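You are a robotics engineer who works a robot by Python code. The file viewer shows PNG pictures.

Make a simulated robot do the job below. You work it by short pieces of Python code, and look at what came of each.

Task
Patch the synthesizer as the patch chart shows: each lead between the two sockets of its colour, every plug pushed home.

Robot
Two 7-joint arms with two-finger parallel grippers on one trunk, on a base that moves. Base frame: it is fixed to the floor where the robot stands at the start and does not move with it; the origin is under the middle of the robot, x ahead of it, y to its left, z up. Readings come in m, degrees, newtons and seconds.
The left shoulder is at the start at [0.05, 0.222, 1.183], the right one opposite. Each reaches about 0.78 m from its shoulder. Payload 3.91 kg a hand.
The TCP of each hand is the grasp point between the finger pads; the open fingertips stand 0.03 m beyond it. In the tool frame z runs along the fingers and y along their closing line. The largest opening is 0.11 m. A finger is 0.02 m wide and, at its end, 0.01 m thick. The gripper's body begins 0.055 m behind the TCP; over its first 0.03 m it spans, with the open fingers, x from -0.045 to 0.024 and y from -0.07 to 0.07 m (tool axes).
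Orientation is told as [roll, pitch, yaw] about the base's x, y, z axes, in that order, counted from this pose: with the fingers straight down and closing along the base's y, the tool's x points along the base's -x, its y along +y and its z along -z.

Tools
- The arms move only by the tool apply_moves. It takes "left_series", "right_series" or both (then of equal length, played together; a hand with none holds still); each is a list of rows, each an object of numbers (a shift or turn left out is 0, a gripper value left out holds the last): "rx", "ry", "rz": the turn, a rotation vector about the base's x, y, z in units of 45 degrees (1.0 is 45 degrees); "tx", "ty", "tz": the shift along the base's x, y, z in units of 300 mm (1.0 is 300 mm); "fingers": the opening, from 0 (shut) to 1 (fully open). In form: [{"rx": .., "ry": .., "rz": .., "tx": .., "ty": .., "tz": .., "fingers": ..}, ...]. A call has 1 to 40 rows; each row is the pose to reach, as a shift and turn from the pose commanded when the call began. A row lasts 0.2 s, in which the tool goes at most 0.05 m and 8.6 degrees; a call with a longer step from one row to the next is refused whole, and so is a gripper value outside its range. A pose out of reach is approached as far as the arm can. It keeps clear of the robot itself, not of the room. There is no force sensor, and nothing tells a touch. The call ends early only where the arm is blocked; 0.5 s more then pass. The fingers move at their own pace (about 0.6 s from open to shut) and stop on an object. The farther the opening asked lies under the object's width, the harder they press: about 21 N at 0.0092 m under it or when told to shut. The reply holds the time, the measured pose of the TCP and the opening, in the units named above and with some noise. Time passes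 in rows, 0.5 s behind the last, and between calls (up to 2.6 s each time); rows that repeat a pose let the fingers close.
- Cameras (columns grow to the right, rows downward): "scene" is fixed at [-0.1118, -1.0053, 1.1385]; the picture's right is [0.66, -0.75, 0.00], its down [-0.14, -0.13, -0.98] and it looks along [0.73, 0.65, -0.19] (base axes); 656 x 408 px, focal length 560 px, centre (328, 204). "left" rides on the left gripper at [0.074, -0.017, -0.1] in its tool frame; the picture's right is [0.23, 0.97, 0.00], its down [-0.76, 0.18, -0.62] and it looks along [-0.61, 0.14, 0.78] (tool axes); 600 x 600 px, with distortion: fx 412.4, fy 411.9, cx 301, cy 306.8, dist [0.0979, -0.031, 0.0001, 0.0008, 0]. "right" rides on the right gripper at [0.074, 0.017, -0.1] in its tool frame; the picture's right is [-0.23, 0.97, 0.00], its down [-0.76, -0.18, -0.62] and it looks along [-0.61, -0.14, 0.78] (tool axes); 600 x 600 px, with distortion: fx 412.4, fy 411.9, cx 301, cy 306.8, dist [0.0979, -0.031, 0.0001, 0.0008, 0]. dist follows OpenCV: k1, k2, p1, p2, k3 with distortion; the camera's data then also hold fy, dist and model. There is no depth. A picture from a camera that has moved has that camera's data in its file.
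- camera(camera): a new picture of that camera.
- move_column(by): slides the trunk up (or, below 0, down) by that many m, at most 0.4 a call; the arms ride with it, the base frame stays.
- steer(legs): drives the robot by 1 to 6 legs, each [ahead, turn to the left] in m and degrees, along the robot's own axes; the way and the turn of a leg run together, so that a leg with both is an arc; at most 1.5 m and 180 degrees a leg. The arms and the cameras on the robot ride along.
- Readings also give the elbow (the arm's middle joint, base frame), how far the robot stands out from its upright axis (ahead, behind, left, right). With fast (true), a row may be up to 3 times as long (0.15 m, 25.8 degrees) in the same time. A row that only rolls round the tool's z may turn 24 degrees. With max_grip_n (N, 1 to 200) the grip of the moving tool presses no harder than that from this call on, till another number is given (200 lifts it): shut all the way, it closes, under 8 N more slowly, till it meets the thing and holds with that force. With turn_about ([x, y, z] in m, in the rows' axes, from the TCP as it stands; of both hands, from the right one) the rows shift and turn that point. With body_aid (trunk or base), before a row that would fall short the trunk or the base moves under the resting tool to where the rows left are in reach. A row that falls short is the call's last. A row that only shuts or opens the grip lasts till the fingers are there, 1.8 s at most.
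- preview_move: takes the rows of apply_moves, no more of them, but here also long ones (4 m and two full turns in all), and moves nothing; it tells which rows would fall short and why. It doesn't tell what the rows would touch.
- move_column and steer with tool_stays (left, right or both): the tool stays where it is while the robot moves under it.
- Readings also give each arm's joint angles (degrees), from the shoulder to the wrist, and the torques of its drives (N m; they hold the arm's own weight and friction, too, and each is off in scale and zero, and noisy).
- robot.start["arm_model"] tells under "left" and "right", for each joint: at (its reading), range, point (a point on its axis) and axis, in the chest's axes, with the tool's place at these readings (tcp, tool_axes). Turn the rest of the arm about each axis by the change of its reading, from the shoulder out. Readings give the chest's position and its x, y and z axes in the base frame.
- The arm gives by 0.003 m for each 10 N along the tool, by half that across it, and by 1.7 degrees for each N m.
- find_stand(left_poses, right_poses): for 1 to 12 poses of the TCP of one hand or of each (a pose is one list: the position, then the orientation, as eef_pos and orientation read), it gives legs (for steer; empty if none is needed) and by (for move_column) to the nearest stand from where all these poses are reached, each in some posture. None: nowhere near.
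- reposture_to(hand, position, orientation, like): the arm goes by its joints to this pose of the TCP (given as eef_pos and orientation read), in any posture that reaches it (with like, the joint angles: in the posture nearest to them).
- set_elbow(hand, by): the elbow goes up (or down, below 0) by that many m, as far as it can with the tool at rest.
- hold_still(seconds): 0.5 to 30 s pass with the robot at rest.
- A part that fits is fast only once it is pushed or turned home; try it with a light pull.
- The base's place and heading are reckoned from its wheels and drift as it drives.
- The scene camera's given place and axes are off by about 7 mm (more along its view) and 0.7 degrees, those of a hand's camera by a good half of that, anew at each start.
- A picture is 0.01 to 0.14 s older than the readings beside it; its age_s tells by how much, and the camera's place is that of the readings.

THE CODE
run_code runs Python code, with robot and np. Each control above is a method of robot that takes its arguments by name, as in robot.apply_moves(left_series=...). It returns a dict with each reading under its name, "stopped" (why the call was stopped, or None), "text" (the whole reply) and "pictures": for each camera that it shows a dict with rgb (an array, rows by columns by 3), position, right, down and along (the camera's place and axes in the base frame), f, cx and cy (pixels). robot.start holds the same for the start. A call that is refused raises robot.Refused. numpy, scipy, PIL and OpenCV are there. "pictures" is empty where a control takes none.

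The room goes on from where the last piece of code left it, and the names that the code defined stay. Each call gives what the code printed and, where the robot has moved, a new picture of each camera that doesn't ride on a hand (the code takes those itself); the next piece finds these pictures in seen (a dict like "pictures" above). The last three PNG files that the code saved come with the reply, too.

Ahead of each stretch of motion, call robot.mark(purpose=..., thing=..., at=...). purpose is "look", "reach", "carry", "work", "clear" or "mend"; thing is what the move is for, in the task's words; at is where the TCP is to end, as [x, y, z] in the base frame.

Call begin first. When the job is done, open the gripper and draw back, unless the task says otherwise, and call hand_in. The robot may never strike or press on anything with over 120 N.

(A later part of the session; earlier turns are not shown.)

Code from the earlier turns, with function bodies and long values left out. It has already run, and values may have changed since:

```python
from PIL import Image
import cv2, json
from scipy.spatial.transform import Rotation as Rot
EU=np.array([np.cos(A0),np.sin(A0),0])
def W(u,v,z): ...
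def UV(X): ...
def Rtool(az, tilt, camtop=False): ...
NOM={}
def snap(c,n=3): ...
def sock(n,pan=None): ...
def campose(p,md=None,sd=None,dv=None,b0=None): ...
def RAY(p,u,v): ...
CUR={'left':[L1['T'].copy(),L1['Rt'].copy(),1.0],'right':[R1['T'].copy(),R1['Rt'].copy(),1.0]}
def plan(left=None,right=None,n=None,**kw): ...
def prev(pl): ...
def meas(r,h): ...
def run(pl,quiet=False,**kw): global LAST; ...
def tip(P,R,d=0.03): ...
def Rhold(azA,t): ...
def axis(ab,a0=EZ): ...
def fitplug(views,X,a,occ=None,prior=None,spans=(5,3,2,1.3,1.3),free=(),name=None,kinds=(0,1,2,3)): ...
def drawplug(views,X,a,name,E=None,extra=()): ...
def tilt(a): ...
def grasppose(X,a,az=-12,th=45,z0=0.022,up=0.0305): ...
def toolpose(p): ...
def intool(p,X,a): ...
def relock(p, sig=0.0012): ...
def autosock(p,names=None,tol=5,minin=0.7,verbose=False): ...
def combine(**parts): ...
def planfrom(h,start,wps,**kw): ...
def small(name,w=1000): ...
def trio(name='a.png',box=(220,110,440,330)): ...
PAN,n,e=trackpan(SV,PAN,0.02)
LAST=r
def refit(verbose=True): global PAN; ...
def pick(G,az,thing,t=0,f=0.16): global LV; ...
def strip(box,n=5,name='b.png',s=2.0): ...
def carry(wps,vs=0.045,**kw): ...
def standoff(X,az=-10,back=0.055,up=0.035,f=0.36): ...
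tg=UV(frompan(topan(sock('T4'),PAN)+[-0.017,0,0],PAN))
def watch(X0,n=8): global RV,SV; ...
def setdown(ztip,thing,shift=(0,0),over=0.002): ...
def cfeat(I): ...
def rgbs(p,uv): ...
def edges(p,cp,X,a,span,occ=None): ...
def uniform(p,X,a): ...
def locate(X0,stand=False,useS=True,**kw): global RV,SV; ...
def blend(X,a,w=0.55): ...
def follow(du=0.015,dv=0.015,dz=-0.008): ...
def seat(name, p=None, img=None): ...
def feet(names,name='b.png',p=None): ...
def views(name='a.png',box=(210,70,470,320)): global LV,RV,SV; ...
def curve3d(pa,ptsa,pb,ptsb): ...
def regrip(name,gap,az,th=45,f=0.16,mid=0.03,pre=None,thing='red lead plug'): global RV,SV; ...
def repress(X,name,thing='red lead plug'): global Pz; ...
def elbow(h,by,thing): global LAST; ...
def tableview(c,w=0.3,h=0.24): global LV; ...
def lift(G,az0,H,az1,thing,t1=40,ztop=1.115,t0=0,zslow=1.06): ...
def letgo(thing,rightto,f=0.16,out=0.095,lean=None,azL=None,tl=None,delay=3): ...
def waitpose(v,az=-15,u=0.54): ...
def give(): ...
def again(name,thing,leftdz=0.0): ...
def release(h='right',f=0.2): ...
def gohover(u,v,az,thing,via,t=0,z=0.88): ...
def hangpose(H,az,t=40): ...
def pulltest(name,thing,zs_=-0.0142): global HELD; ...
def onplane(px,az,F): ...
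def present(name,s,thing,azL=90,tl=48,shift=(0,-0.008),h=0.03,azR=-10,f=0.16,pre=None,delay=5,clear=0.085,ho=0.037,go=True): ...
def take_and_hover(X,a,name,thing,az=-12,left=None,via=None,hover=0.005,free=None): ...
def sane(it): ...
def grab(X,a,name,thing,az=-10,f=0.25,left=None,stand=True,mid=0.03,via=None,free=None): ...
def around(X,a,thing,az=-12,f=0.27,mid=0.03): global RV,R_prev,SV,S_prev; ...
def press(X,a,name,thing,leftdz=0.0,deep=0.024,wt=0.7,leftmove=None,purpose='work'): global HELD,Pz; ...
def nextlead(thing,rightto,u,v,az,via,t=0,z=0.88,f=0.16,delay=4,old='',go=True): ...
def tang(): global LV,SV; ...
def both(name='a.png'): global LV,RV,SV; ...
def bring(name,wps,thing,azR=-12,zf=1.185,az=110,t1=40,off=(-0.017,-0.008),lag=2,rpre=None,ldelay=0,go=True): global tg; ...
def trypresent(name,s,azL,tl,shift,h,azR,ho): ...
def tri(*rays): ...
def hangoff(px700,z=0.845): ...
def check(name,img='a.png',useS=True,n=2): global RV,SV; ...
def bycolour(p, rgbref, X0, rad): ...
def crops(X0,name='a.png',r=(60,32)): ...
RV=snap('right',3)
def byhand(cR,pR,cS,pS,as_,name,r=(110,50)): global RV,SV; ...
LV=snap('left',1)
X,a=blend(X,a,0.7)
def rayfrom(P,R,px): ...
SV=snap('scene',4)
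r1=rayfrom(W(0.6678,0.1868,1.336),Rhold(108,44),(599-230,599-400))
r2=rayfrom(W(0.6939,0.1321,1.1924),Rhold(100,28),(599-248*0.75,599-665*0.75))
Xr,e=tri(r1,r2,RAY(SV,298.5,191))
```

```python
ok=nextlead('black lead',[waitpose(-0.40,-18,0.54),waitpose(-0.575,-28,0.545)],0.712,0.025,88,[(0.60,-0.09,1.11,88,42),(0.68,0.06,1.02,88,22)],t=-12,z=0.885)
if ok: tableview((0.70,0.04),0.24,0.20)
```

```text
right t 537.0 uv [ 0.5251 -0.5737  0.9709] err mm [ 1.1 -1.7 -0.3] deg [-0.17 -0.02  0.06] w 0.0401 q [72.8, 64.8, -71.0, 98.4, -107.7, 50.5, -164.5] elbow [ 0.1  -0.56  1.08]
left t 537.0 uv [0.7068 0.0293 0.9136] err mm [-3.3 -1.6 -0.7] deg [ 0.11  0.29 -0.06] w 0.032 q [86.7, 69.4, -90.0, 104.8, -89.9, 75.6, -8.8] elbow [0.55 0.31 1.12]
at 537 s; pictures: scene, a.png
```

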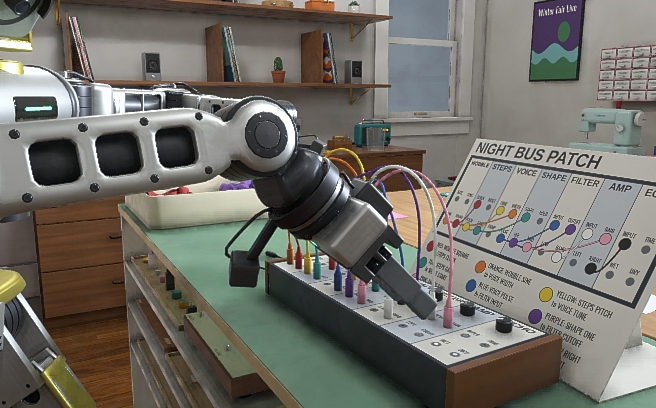

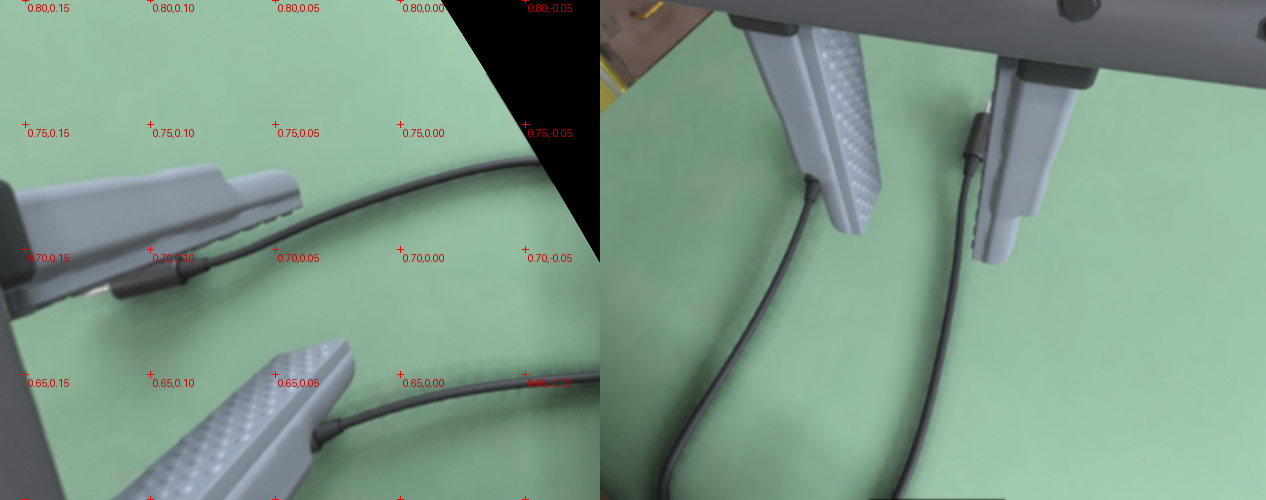

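```python
G=W(0.7243,-0.001,0)
w=pick(G,89,'black lead',t=-12)
if w and 0.002<w<0.0045:
    ok=lift(G,89,(0.69,0.11),92,'black lead',t1=48,ztop=1.12,t0=12)
    if ok:
        SV=snap('scene',1); LV=snap('left',1)
        A=cv2.resize(SV['rgb'][60:290,150:380],(700,700),interpolation=cv2.INTER_CUBIC); B=cv2.resize(LV['rgb'][::-1,::-1],(700,700)); Image.fromarray(np.hstack([A,B])).save('b.png')
```

```text
left t 538.6 uv [0.7254 0.0065 0.8315] err mm [3.2 1.6 0.7] deg [-0.2   0.1   0.28] w 0.0175 q [79.2, 61.8, -95.2, 95.8, -95.0, 63.8, -8.2] elbow [0.57 0.28 1.09]
force [-0.3 -0.6  1.9]
width 0.0029
left t 544.8 uv [0.6698 0.1702 1.1404] err mm [3.1 2.5 0.3] deg [0.09 0.2  0.08] w 0.0031 q [101.7, 104.4, -69.3, 107.9, -56.8, 80.0, -29.5] elbow [0.4  0.42 1.12]
at 545 s; pictures: scene, a.png, b.png
```

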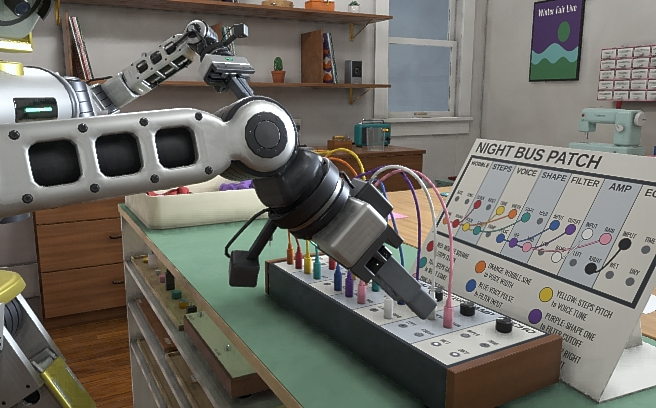

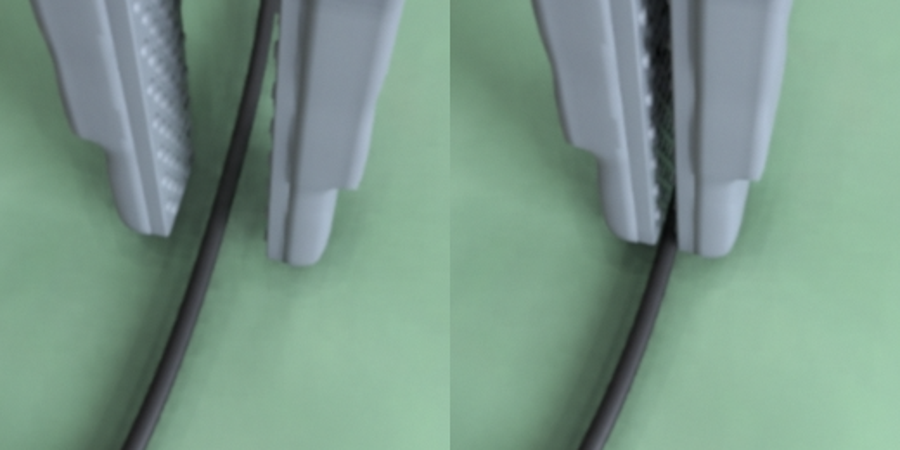

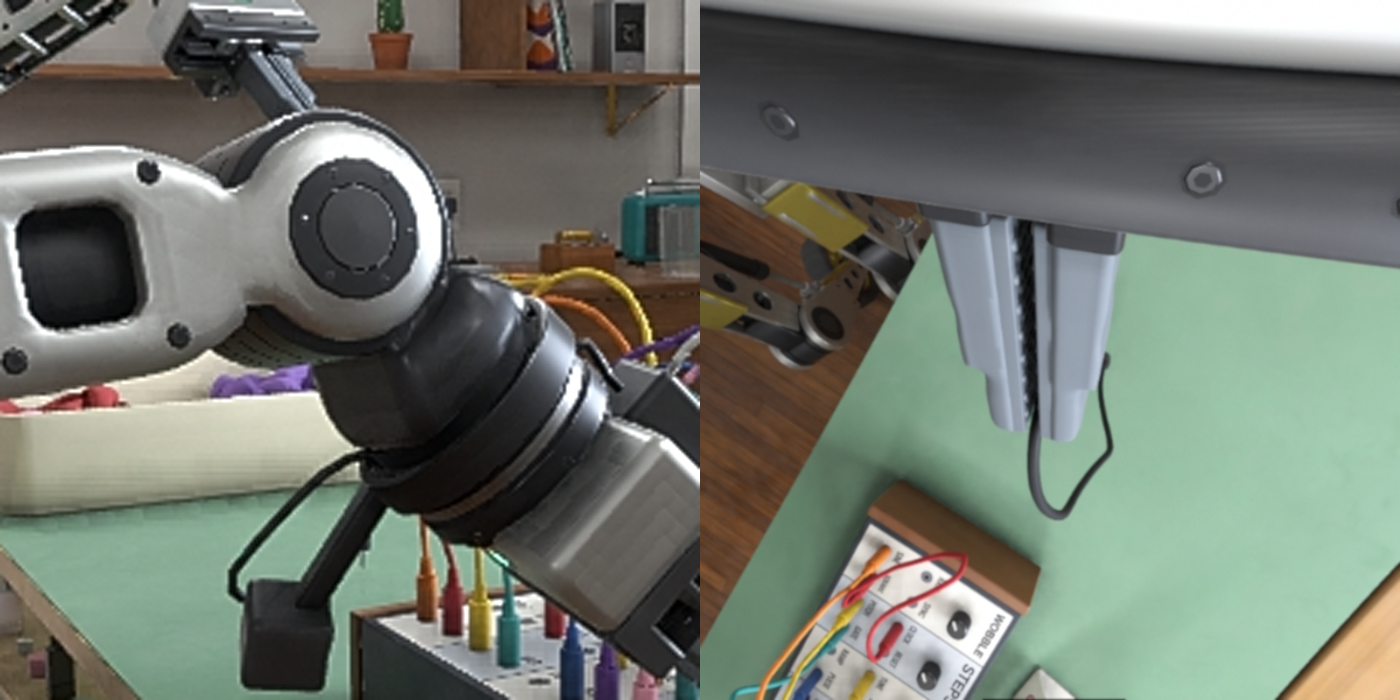

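```python
print(hangoff((404,358),z=0.86))
HD=0.04
wps=[(0.63,0.04,1.21,99,49),(0.575,-0.06,1.25,106,50),(0.56,-0.18,1.25,110,52),(0.562,-0.41,1.235,113,55),(0.62,-0.515,1.215,115,57)]
ok=bring('T12',wps,'black lead',azR=-25,zf=1.187,az=115,t1=57,off=(-0.021,-0.016))
if ok: o=watch(W(tg[0],tg[1],0.89),3); LV=snap('left',1); trio('a.png',box=(330,40,550,350)); small('a.png',1400)
```

```text
(np.float64(92.0), np.float64(0.0281), np.float64(-0.0125))
left t 554.4 uv [ 0.6112 -0.479   1.2037] err mm [ 0.7 -1.2  0.4] deg [-0.21  0.2  -0.02] w 0.0031 q [112.4, -19.0, -84.1, 40.3, -116.1, 64.4, 49.9] elbow [ 0.48 -0.09  1.23]
right t 554.4 uv [ 0.5815 -0.5168  0.9475] err mm [0.9 0.4 0.8] deg [-0.09  0.15  0.06] w 0.0401 q [72.1, 53.1, -72.9, 95.2, -116.1, 51.0, -157.7] elbow [ 0.16 -0.55  1.07]
[[ 649.  -521.2  879.5    4.     4.     0.8    1.6]
 [ 648.7 -520.5  879.9   -4.     4.     0.8    1.4]
 [ 648.7 -520.5  879.9   -4.     4.     0.9    1.4]]
at 556 s; pictures: scene, a.png
```

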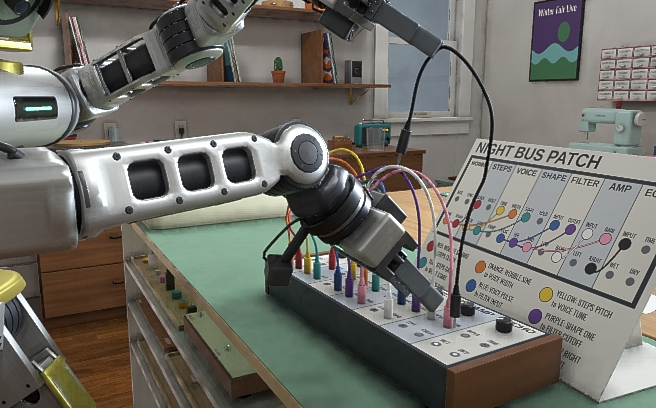

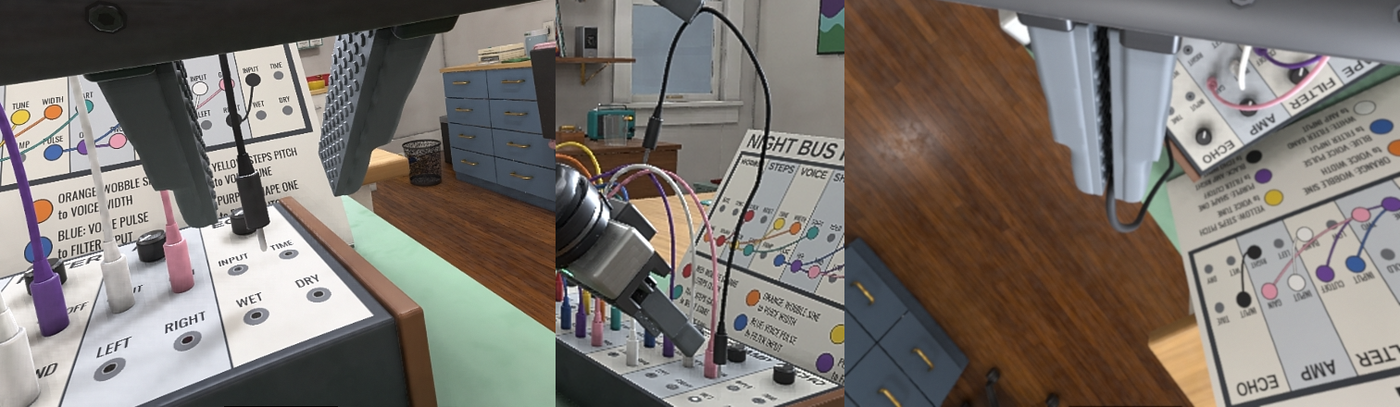

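```python
setdown(0.8797,'black lead',shift=(0.004,0),over=0.003)
X,a=locate(W(0.653,-0.521,PAN[2]),stand=True)
```

```text
[(2.88, -7.9), (3.75, 4.3), (3.75, 4.3), (3.75, 4.3)]
lock (6, [-0.2, 0.2, 0.0, 0.3, -0.2, 0.0], 0.17) (0.93, 1.62) {'n': [77, 77], 'med': [0.09, 0.15], 'sig': [0.18, 0.05, 0.07], 'siga': [0.4, 0.1]}
tip [ 0.6487 -0.5208  0.8605] over panel 0.0 tilt [4.3 3. ] moves px [[-0.1, -0.0], [0.0, -0.0], [0.0, 0.0]]
at 558 s; pictures: scene, a.png
```

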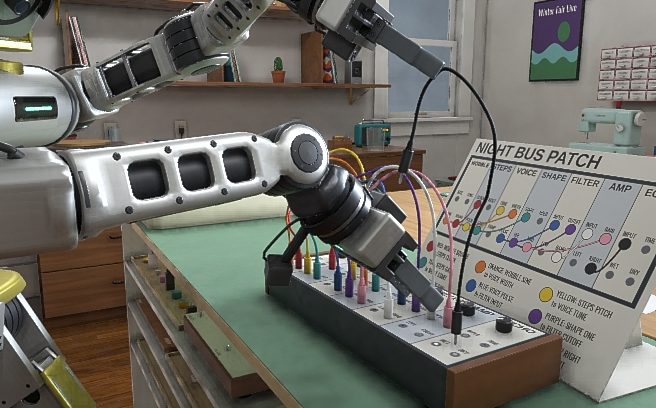

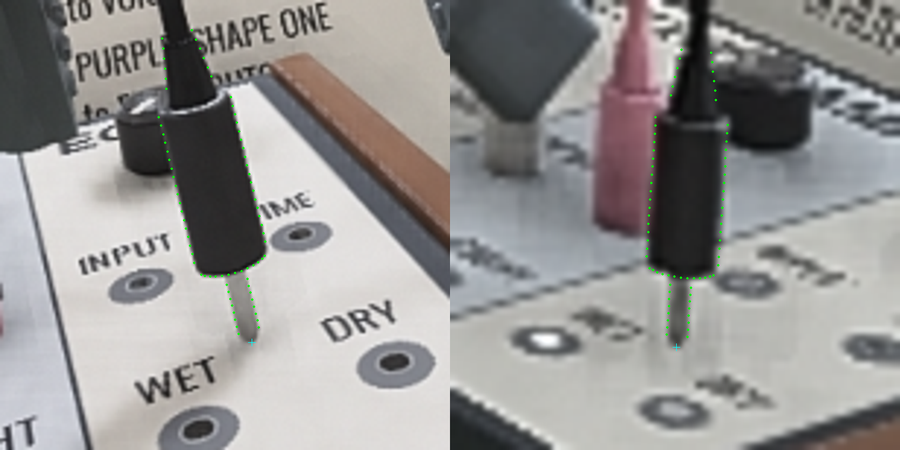

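```python
X,a=grab(X,a,'T12','black lead plug',az=-25,f=0.25)
```

```text
right t 559.6 uv [ 0.6366 -0.5165  0.907 ] err mm [-0.4  0.5 -0.6] deg [-0.12 -0.24  0.13] w 0.0274 q [72.6, 39.8, -75.9, 78.3, -118.5, 50.8, -162.3] elbow [ 0.23 -0.52  1.06]
lock (6, [-0.3, 0.3, 0.9, 1.7, 0.1, 0.2], 0.27) {'n': [73], 'med': [0.09], 'sig': [0.76, 0.17, 0.25], 'siga': [1.4, 0.3]} moved [ 0.2  0.1 -0. ] {'tip': [21.9, -0.5, 43.4], 'theta': 44.9, 'side': -0.3, 'up': 31.0, 'z0': 21.4, 'y': -0.64}
joint {'n': [73, 38], 'med': [0.11, 0.12], 'sig': [0.18, 0.05, 0.09], 'siga': [0.7, 0.2]} {'tip': [21.9, -0.5, 43.3], 'theta': 44.9, 'side': -0.3, 'up': 31.1, 'z0': 21.3, 'y': -0.63}
right t 561.3 uv [ 0.6614 -0.5065  0.9116] err mm [-0.6 -0.6 -0.5] deg [-0.02  0.12  0.23] w 0.0107 q [72.1, 36.2, -74.6, 73.9, -117.2, 46.9, -162.7] elbow [ 0.24 -0.51  1.05]
lock (4, [0.5, 0.8, 0.5, 0.3, -1.1, 0.4], 0.13) {'n': [50, 34], 'med': [0.15, 0.13], 'sig': [0.26, 0.07, 0.12], 'siga': [1.0, 0.3]}
tip-socket mm [-0.02 -0.55  5.  ] pred [-0.01 -0.6   4.88] tilt [0.3 0.6] {'tip': [21.8, 0.1, 43.2], 'theta': 45.1, 'side': 0.4, 'up': 30.8, 'z0': 21.5, 'y': 0.29}
at 562 s; pictures: scene, a.png
```

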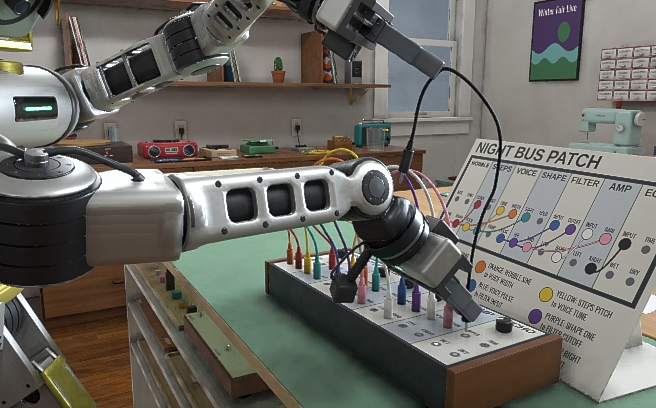

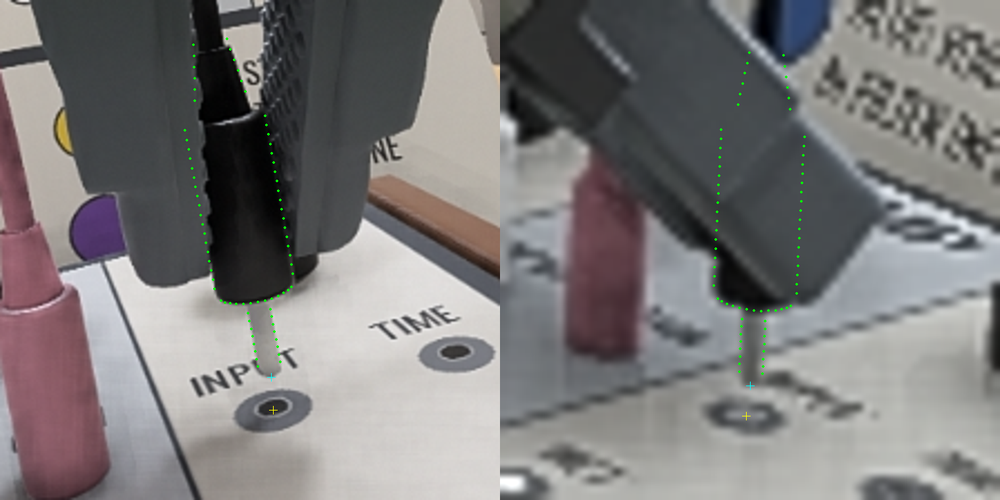

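```python
X,a=blend(X,a,0.7); st=press(X,a,'T12','black lead plug',leftdz=0.008); print(HELD)
```

```text
pressed: force [-0.4 -0.1 10.4] seat (0.1, [0.1]) 5 z -14.1 stopped None
pulled: give -2.8 rise 0.2 seat (0.8, [0.1, 0.8]) 5 HELD True
True
at 565 s; pictures: scene, a.png
```

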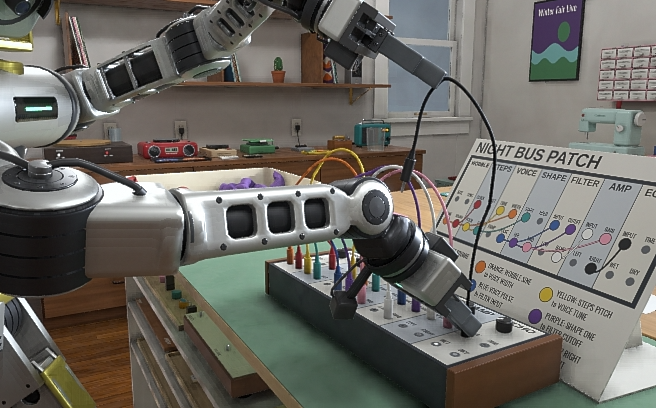

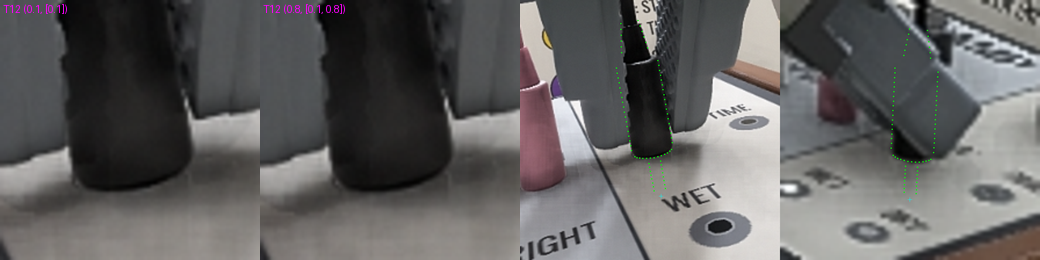

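```python
args=dict(azL=97,tl=62,shift=(-0.03,-0.004),h=0.068,azR=-23,ho=0.045)
t=trypresent('B11',0.084,**args); print(t)
if t.startswith('every'):
    tgt=present('B11',0.084,'black lead plug',delay=8,clear=0.10,**args)
    if tgt is not None: views('b.png',box=(300,100,560,350)); crops(tgt,r=(110,50))
```

```text
every row is in reach
right t 569.5 uv [ 0.5191 -0.4788  1.003 ] err mm [-0.  -1.  -1.7] deg [ 0.17  0.04 -0.16] w 0.0396 q [75.1, 63.3, -68.7, 113.8, -112.5, 59.1, -152.0] elbow [ 0.11 -0.56  1.09]
left t 569.5 uv [ 0.6073 -0.498   1.0662] err mm [-1.4  0.5 -0.4] deg [ 0.02 -0.14 -0.04] w 0.0031 q [96.0, -9.1, -92.3, 58.1, -128.0, 41.9, 52.7] elbow [ 0.53 -0.06  1.15]
centre 316 207 scale 2.727272727272727
centre 402 266 scale 6.0
at 570 s; pictures: scene, b.png, a.png
```

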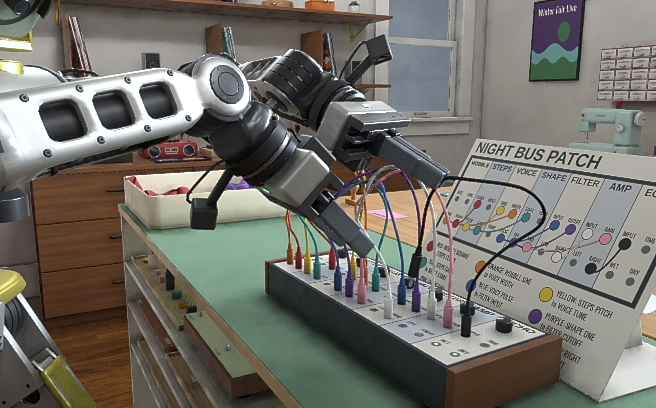

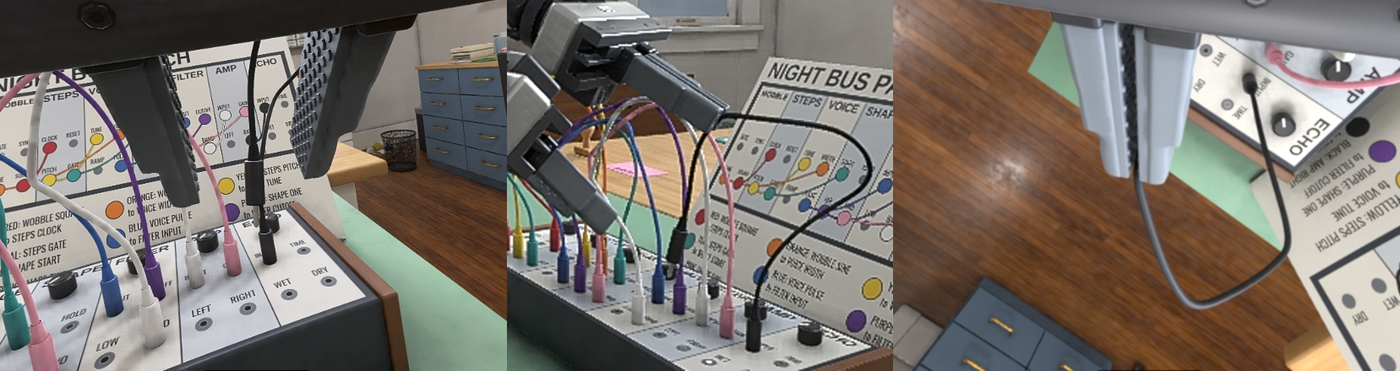

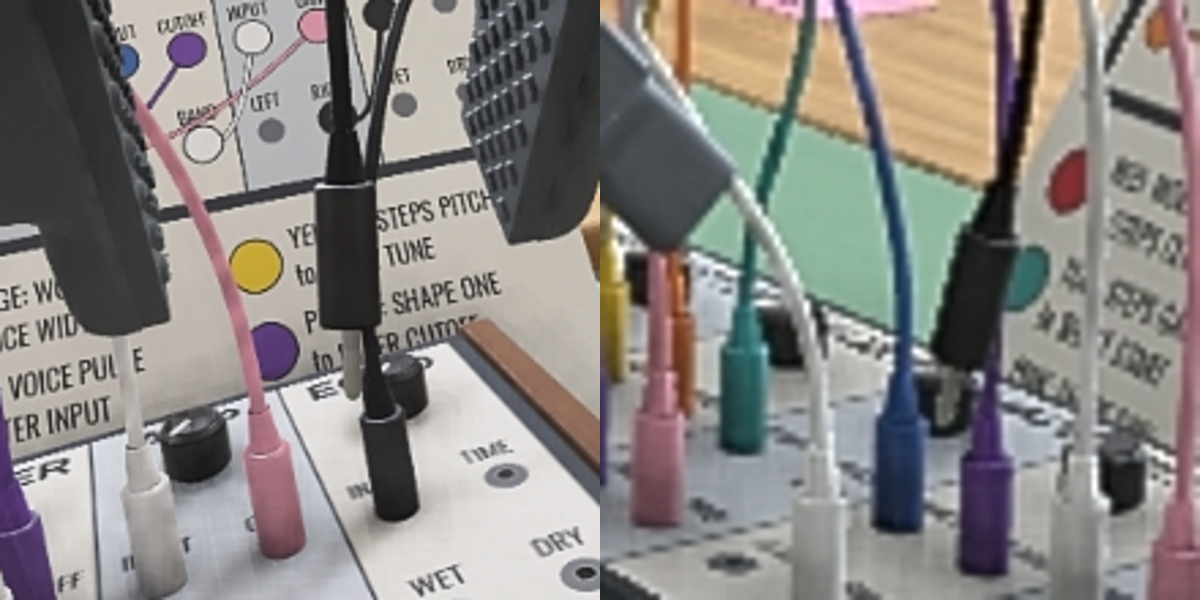

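```python
def byhand(cR,pR,cS,pS,tv,name,r=(110,50),tus=(0,0.08,0.16)):
    global RV,SV
    T,R=toolpose(RV); sr=300/r[0]; ss=300/r[1]; occ=(T,R,LAST['right_width']+0.002)
    X0,e=tri(RAY(RV,cR[0]+r[0]-pR[0]/sr-0.5,cR[1]+r[0]-pR[1]/sr-0.5),RAY(SV,cS[0]-r[1]+(pS[0]-600)/ss-0.5,cS[1]-r[1]+pS[1]/ss-0.5)); print(UV(X0),e); dv=RV['dv']
    RV=snap('right',2);SV=snap('scene',3); RV['dv']=dv; best=None
    for tu in tus:
        as_=axis([tu,tv])
        X1,a1,info=fitplug([RV],X0,as_,occ=occ,spans=(3,2,1.3),prior=lambda Y,b:np.r_[(Y-X0)/0.0007,(b-as_)/0.02])
        X1,a1,info=fitplug([RV,SV],X1,a1,occ=occ,spans=(1.3,1.0,1.0),prior=lambda Y,b:np.r_[(Y-X0)/0.001]); print(UV(X1),tilt(a1),info)
        sc_=sum(info['med'])-0.004*sum(info['n'])
        if best is None or sc_<best[0]: best=(sc_,X1,a1)
    _,X,a=best; drawplug([RV,SV],X,a,'a.png'); small('a.png',900); return X,a
X,a=byhand((316,207),(354,399),(402,266),(943,423),-0.12,'B11',tus=(0.08,0.16,0.22))
```

```text
[ 0.6043 -0.4895  0.9279] [0.6, 0.6]
[ 0.6042 -0.4893  0.9276] [ 7.3 -9.3] {'n': [66, 73], 'med': [0.17, 0.21], 'sig': [0.21, 0.11, 0.08], 'siga': [0.5, 0.2]}
[ 0.6042 -0.4893  0.9276] [ 7.3 -9.3] {'n': [66, 73], 'med': [0.17, 0.21], 'sig': [0.21, 0.11, 0.08], 'siga': [0.5, 0.2]}
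[ 0.6042 -0.4893  0.9276] [ 7.3 -9.3] {'n': [67, 73], 'med': [0.17, 0.21], 'sig': [0.21, 0.11, 0.08], 'siga': [0.5, 0.2]}
at 570 s; pictures: a.png
```

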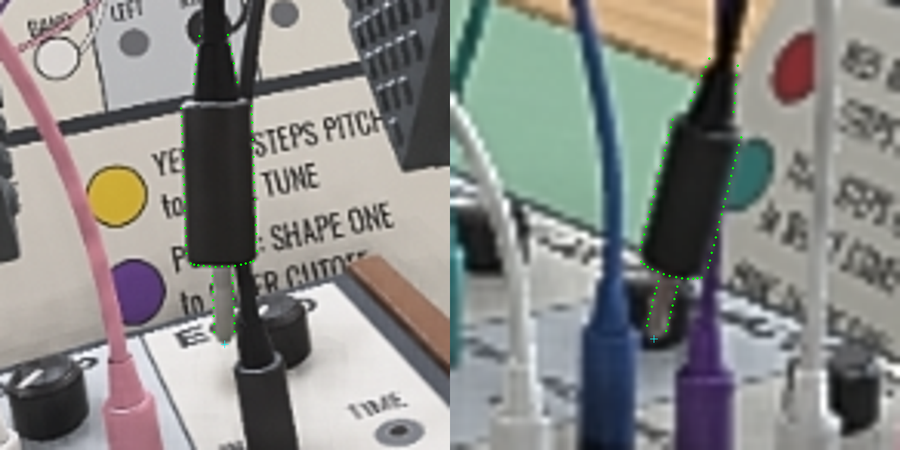

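```python
X,a=grab(X,a,'B11','black lead plug',az=-23,f=0.25,stand=False,mid=0.04,via=[sock('B11')+W(-0.007,-0.002,0.024)],free=0.10)
LV=snap('left',1); trio('b.png',box=(300,100,560,350)); small('b.png',1400)
```

```text
right t 571.7 uv [ 0.5947 -0.4949  0.9719] err mm [-0.2  1.2 -3. ] deg [-0.66 -0.85  0.77] w 0.0278 q [77.7, 47.7, -72.0, 87.6, -100.2, 59.4, -164.1] elbow [ 0.19 -0.54  1.08]
lock (5, [-0.3, 0.7, 0.5, 0.3, -0.3, 0.8], 0.17) {'n': [36], 'med': [0.25], 'sig': [0.8, 0.11, 0.65], 'siga': [1.7, 0.3]} moved [ 0.7 -2.9  8.7] {'tip': [14.6, -2.4, 34.8], 'theta': 11.2, 'side': 6.9, 'up': 75.8, 'z0': -39.0, 'y': 6.81}
joint {'n': [37, 30], 'med': [0.24, 0.4], 'sig': [0.35, 0.07, 0.22], 'siga': [0.8, 0.2]} {'tip': [14.3, -2.3, 34.1], 'theta': 8.9, 'side': 7.1, 'up': 93.1, 'z0': -57.2, 'y': 9.17}
NOT SANE
at 574 s; pictures: scene, a.png, b.png
```

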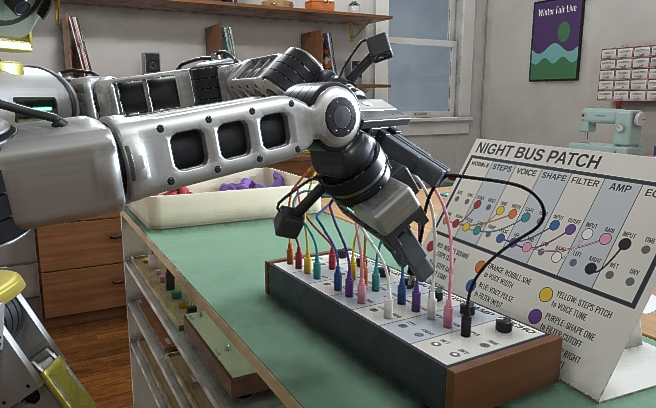

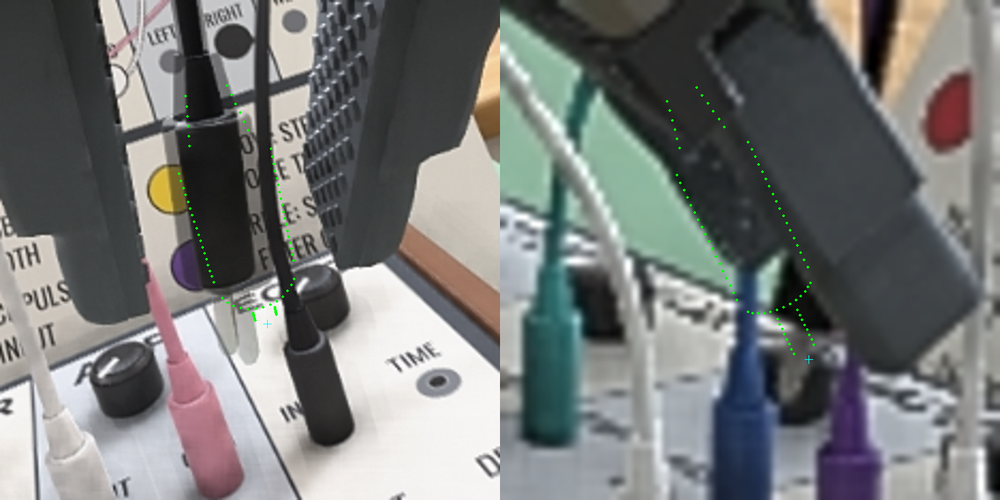

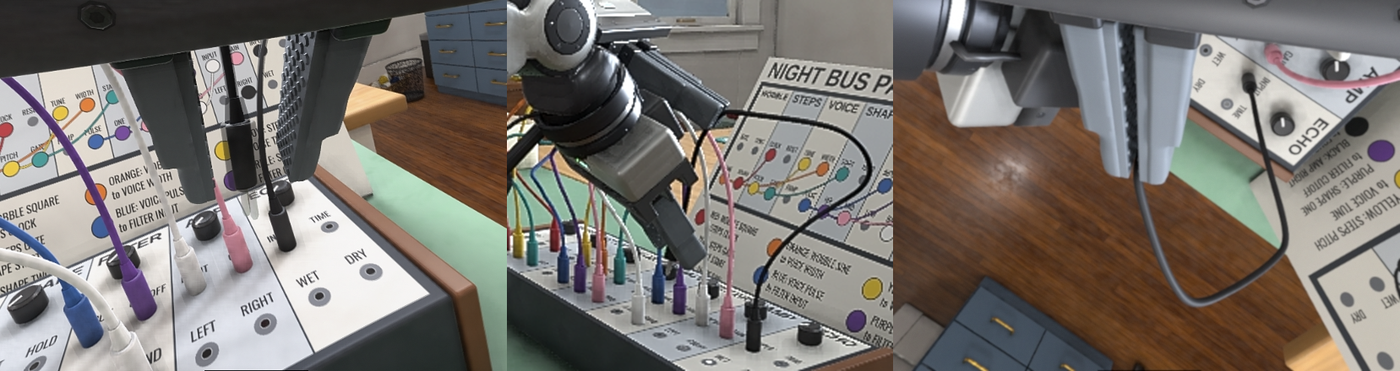

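```python
r=LAST
for h in ('left','right'):
    P,R=meas(r,h); print(h,(UV(P-CUR[h][0])*1000).round(1),np.degrees(Rot.from_matrix(R@CUR[h][1].T).as_rotvec()).round(2),r[h+'_joint torques'])
RV=snap('right',1);SV=snap('scene',2); LV=snap('left',1); autosock(RV); print(relock(RV)); T,R=toolpose(RV); occ=(T,R,LAST['right_width']+0.002)
for h,p in (('left',LV),('right',RV)): print(h,(UV(p['T']-CUR[h][0])*1000).round(1),np.degrees(Rot.from_matrix(p['Rt']@CUR[h][1].T).as_rotvec()).round(2))
Xp=W(0.6042,-0.4893,0.9276); ap=axis([np.tan(np.radians(7.3)),np.tan(np.radians(-9.3))]); best=None
for dy in (-0.002,0,0.002):
  for dx in (-0.002,0,0.002):
    Xs=Xp+dy*R[:,1]+dx*EU
    X1,a1,info=fitplug([RV],Xs,ap,occ=occ,spans=(4,2,1.3,1.3),prior=lambda Y,b:np.r_[(Y-Xs)/0.001,(b-ap)/0.02]); sc_=sum(info['med'])-0.01*sum(info['n'])
    if best is None or sc_<best[0]: best=(sc_,X1,a1,info)
_,X1,a1,info=best; print(info,(UV(X1-Xp)*1000).round(1),intool(RV,X1,a1))
drawplug([RV,SV],X1,a1,'a.png'); small('a.png')
Image.fromarray(LV['rgb'][::-1,::-1][60:360,0:400]).resize((1000,750),Image.BICUBIC).save('b.png')
```

```text
left [-1.8 -0.   1.6] [-0.02  0.14  0.14] [12.25, -1.53, 3.77, 0.97, -0.15, -0.35, -0.02]
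right [-0.2  1.2 -3. ] [-0.66 -0.85  0.77] [15.12, -0.5, 7.19, 0.87, 0.07, -0.96, 0.25]
(5, [0.2, 0.9, 1.0, 0.8, -0.3, 0.6], 0.18)
left [-0.7  0.8  1.6] [ 0.11  0.1  -0.02]
right [ 0.   0.5 -3.2] [-0.44 -0.35  0.36]
{'n': [72], 'med': [0.19], 'sig': [0.87, 0.11, 0.4], 'siga': [1.0, 0.2]} [3.2 0.7 1.1] {'tip': [17.6, 0.1, 42.6], 'theta': 45.5, 'side': -0.2, 'up': 24.6, 'z0': 25.4, 'y': 0.01}
at 574 s; pictures: a.png, b.png
```

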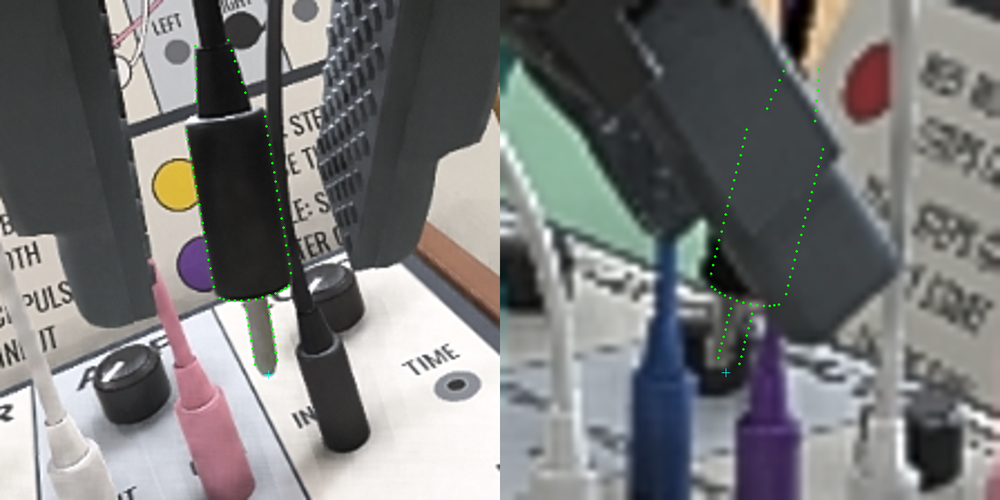

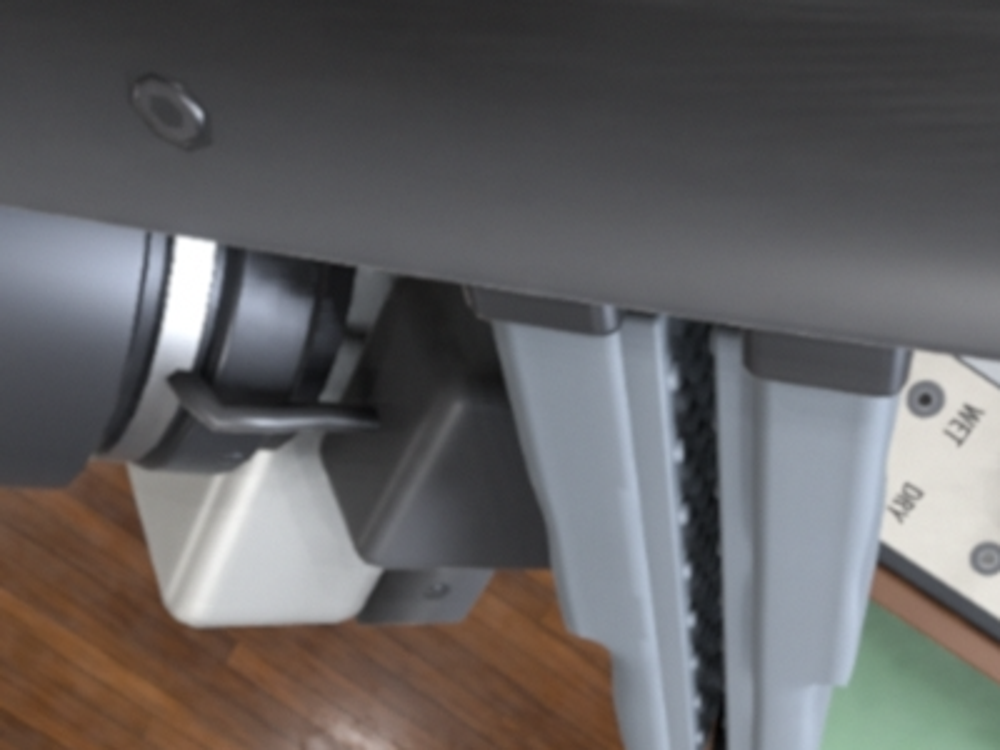

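```python
Xs=W(0.6055,-0.4893,0.9278); Pg,Rg=grasppose(Xs,ap,-23,th=52,z0=0.021,up=0.0305)
pl=plan(right=[(Pg,Rg,0.25,0.01)],n=2); t=prev(pl); print(t,(UV(Pg-CUR['right'][0])*1000).round(1))
def fitaround(Xp,ap):
    global RV,SV,LV
    RV=snap('right',1);SV=snap('scene',1); LV=snap('left',1); autosock(RV); print(relock(RV)); T,R=toolpose(RV); occ=(T,R,LAST['right_width']+0.002); best=None
    for h,p in (('left',LV),('right',RV)): print(h,(UV(p['T']-CUR[h][0])*1000).round(1),np.degrees(Rot.from_matrix(p['Rt']@CUR[h][1].T).as_rotvec()).round(2))
    for dy in (-0.002,0,0.002):
      for dx in (-0.002,0,0.002):
        Xs=Xp+dy*R[:,1]+dx*EU
        X1,a1,info=fitplug([RV],Xs,ap,occ=occ,spans=(4,2,1.3,1.3),prior=lambda Y,b:np.r_[(Y-Xs)/0.001,(b-ap)/0.02]); sc_=sum(info['med'])-0.01*sum(info['n'])
        if best is None or sc_<best[0]: best=(sc_,X1,a1,info)
    _,X1,a1,info=best; print(info,(UV(X1-Xp)*1000).round(1),intool(RV,X1,a1)); drawplug([RV,SV],X1,a1,'a.png'); small('a.png'); return X1,a1
if t.startswith('every'):
    robot.mark(purpose='mend',thing='black lead plug',at=[float(x) for x in Pg]); run(pl); X1,a1=fitaround(Xs,ap)
```

```text
every row is in reach [-0.4  0.5 -2.4]
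right t 574.9 uv [ 0.5951 -0.4957  0.9703] err mm [ 0.6 -0.2 -2.2] deg [ 0.09 -0.09  0.12] w 0.0278 q [74.8, 50.4, -71.4, 91.8, -104.5, 52.3, -160.2] elbow [ 0.18 -0.54  1.07]
(4, [0.8, 0.7, 0.9, 0.8, -0.4, -0.4], 0.08)
left [-2.4  1.2  1.4] [-0.3  -0.35  0.03]
right [ 0.3 -0.4 -1.8] [-0.01 -0.11  0.19]
{'n': [68], 'med': [0.21], 'sig': [0.95, 0.13, 0.34], 'siga': [1.2, 0.2]} [ 1.   0.1 -1. ] {'tip': [24.0, -0.5, 39.9], 'theta': 51.6, 'side': -0.1, 'up': 30.6, 'z0': 20.9, 'y': -0.53}
at 575 s; pictures: scene, a.png
```

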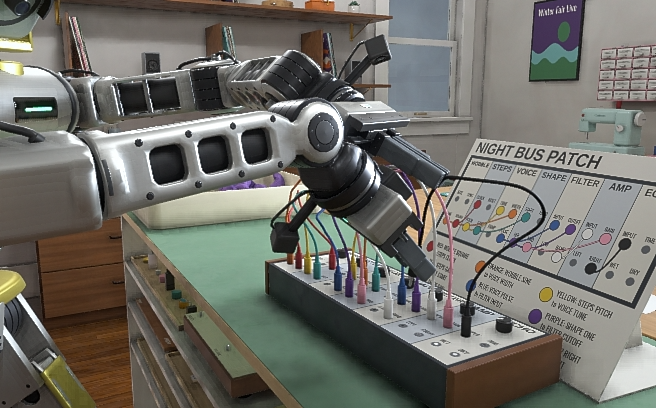

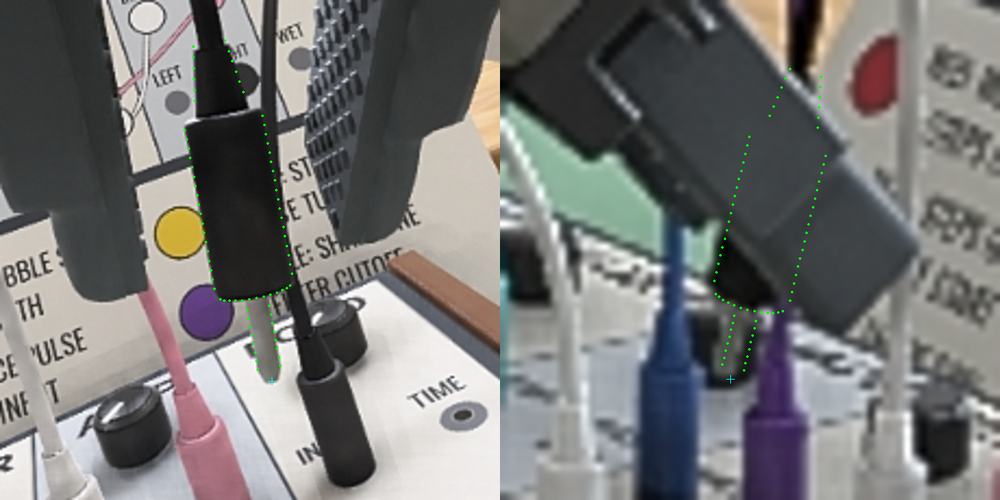

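```python
X,a=take_and_hover(X1,a1,'B11','black lead plug',-23,via=[X1+W(0.002,0.002,-0.018),sock('B11')+W(-0.007,-0.002,0.022)],hover=0.0055,free=0.10)
LV=snap('left',1); trio('b.png',box=(300,100,560,350)); small('b.png',1400)
```

```text
right t 578.6 uv [ 0.6135 -0.4771  0.9085] err mm [-0.4  0.2 -1.1] deg [ 0.27 -0.01  0.01] w 0.0107 q [66.7, 47.4, -75.0, 94.2, -129.2, 41.2, -149.1] elbow [ 0.18 -0.53  1.04]
left t 578.6 uv [ 0.5687 -0.4205  1.1139] err mm [ 0.2 -0.6  0.4] deg [-0.26 -0.36  0.22] w 0.0329 q [103.1, 5.8, -89.9, 87.9, -130.5, 54.6, 64.9] elbow [0.57 0.   1.19]
lock (5, [-0.4, 0.1, -0.3, 0.5, -0.3, 1.3], 0.17) {'n': [51, 37], 'med': [0.18, 0.12], 'sig': [0.17, 0.06, 0.08], 'siga': [0.6, 0.2]}
tip-socket mm [-1.67  1.04  7.17] pred [-1.33  0.71  6.2 ] tilt [ 0.1 -0.3] {'tip': [23.5, 0.3, 39.0], 'theta': 51.6, 'side': -0.1, 'up': 29.9, 'z0': 20.4, 'y': 0.28}
at 579 s; pictures: scene, a.png, b.png
```

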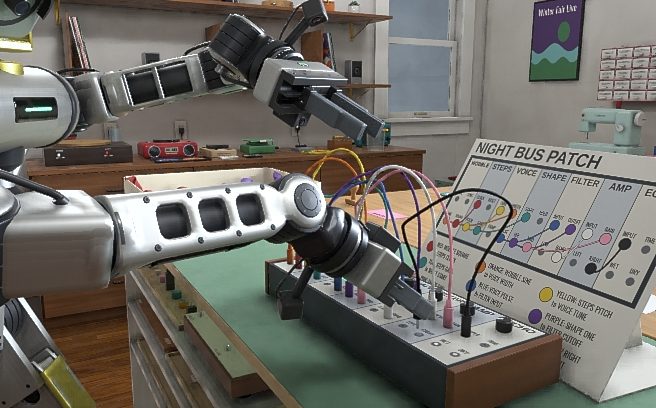

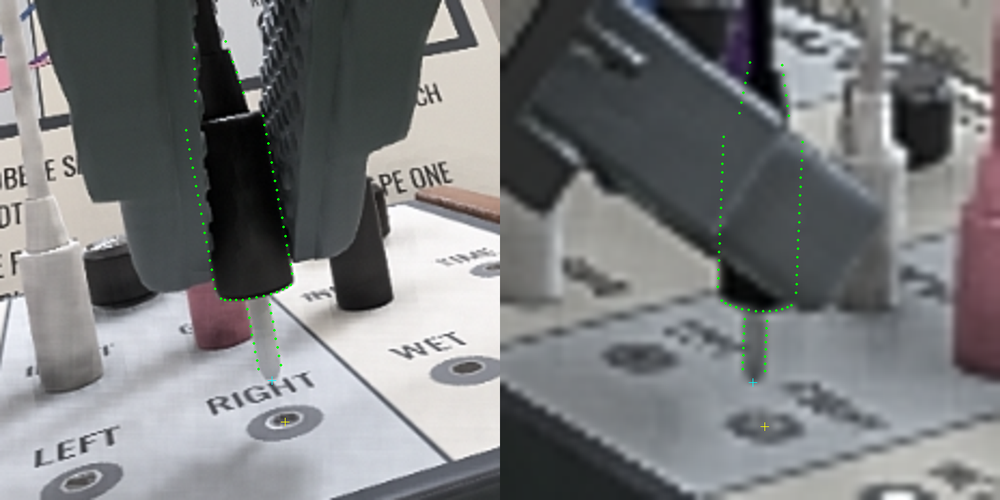

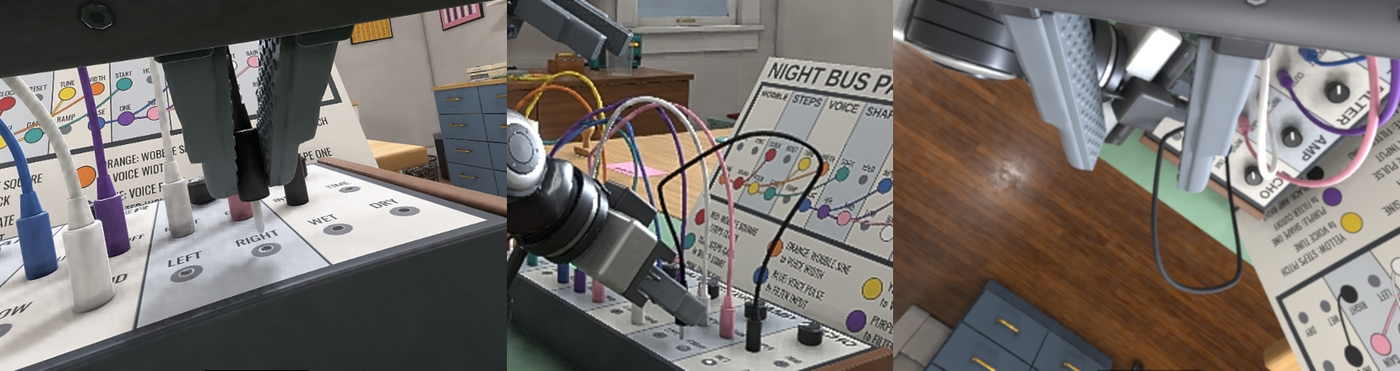

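```python
X,a=blend(X,a,0.9); st=press(X,a,'B11','black lead plug'); print(HELD)
```

```text
pressed: force [-4.5  0.4 13.6] seat (0.6, [-0.0, 0.6]) 3 z -14.2 stopped None
pulled: give -2.6 rise 0.4 seat (0.8, [0.2, 0.8]) 3 HELD True
True
at 582 s; pictures: scene, a.png
```

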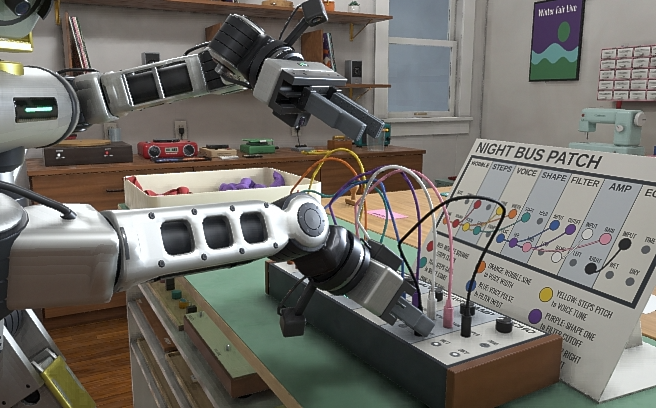

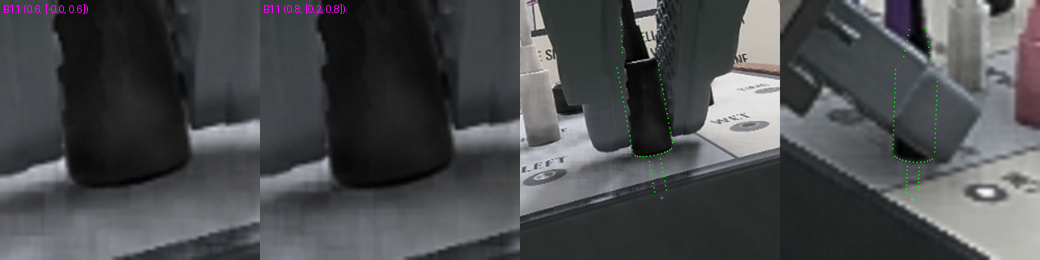

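```python
rel=release(f=0.2); P,R,_=rel[-1]; Rf=Rtool(-17,38); Rm=Rtool(-21,47)
back=planfrom('right',rel[-1],[(P-0.05*R[:,2],None,0.2,0.02),(tip(W(0.54,-0.455,0.955),Rm),Rm,0.45),(tip(W(0.475,-0.335,1.015),Rf),Rf,0.6)])
Rl=Rhold(88,42); sl=plan(left=[(tip(W(0.57,-0.24,1.17),Rhold(92,52)),Rhold(92,52),0.5),(tip(W(0.55,-0.03,1.17),Rl),Rl,0.6)])['left']
pl=combine(right=(rel+back,0),left=(sl,3)); t=prev(pl); print(t)
if t.startswith('every'):
    robot.mark(purpose='clear',thing='black lead plug',at=[float(x) for x in back[-1][0]]); run(pl)
    RV=snap('right',6); SV=snap('scene',6); autosock(RV); print(relock(RV))
    Image.fromarray(RV['rgb'][::-1,::-1][200:]).resize((1800,1200),Image.LANCZOS).save('a.png')
```

```text
every row is in reach
right t 585.8 uv [ 0.4568 -0.3346  1.0358] err mm [ 0.2  1.3 -2.8] deg [-0.  -0.   0.3] w 0.0658 q [83.4, 54.9, -66.7, 135.7, -108.4, 80.0, -131.1] elbow [ 0.16 -0.55  1.1 ]
left t 585.8 uv [ 0.5427 -0.0113  1.1934] err mm [-1.1 -0.4  1.1] deg [-0.11 -0.29  0.07] w 0.0661 q [118.7, 75.9, -66.5, 129.6, -63.0, 82.5, 20.5] elbow [0.51 0.35 1.17]
(8, [2.0, -1.0, 0.7, -0.6, 0.1, 0.7], 0.11)
at 586 s; pictures: scene, a.png
```

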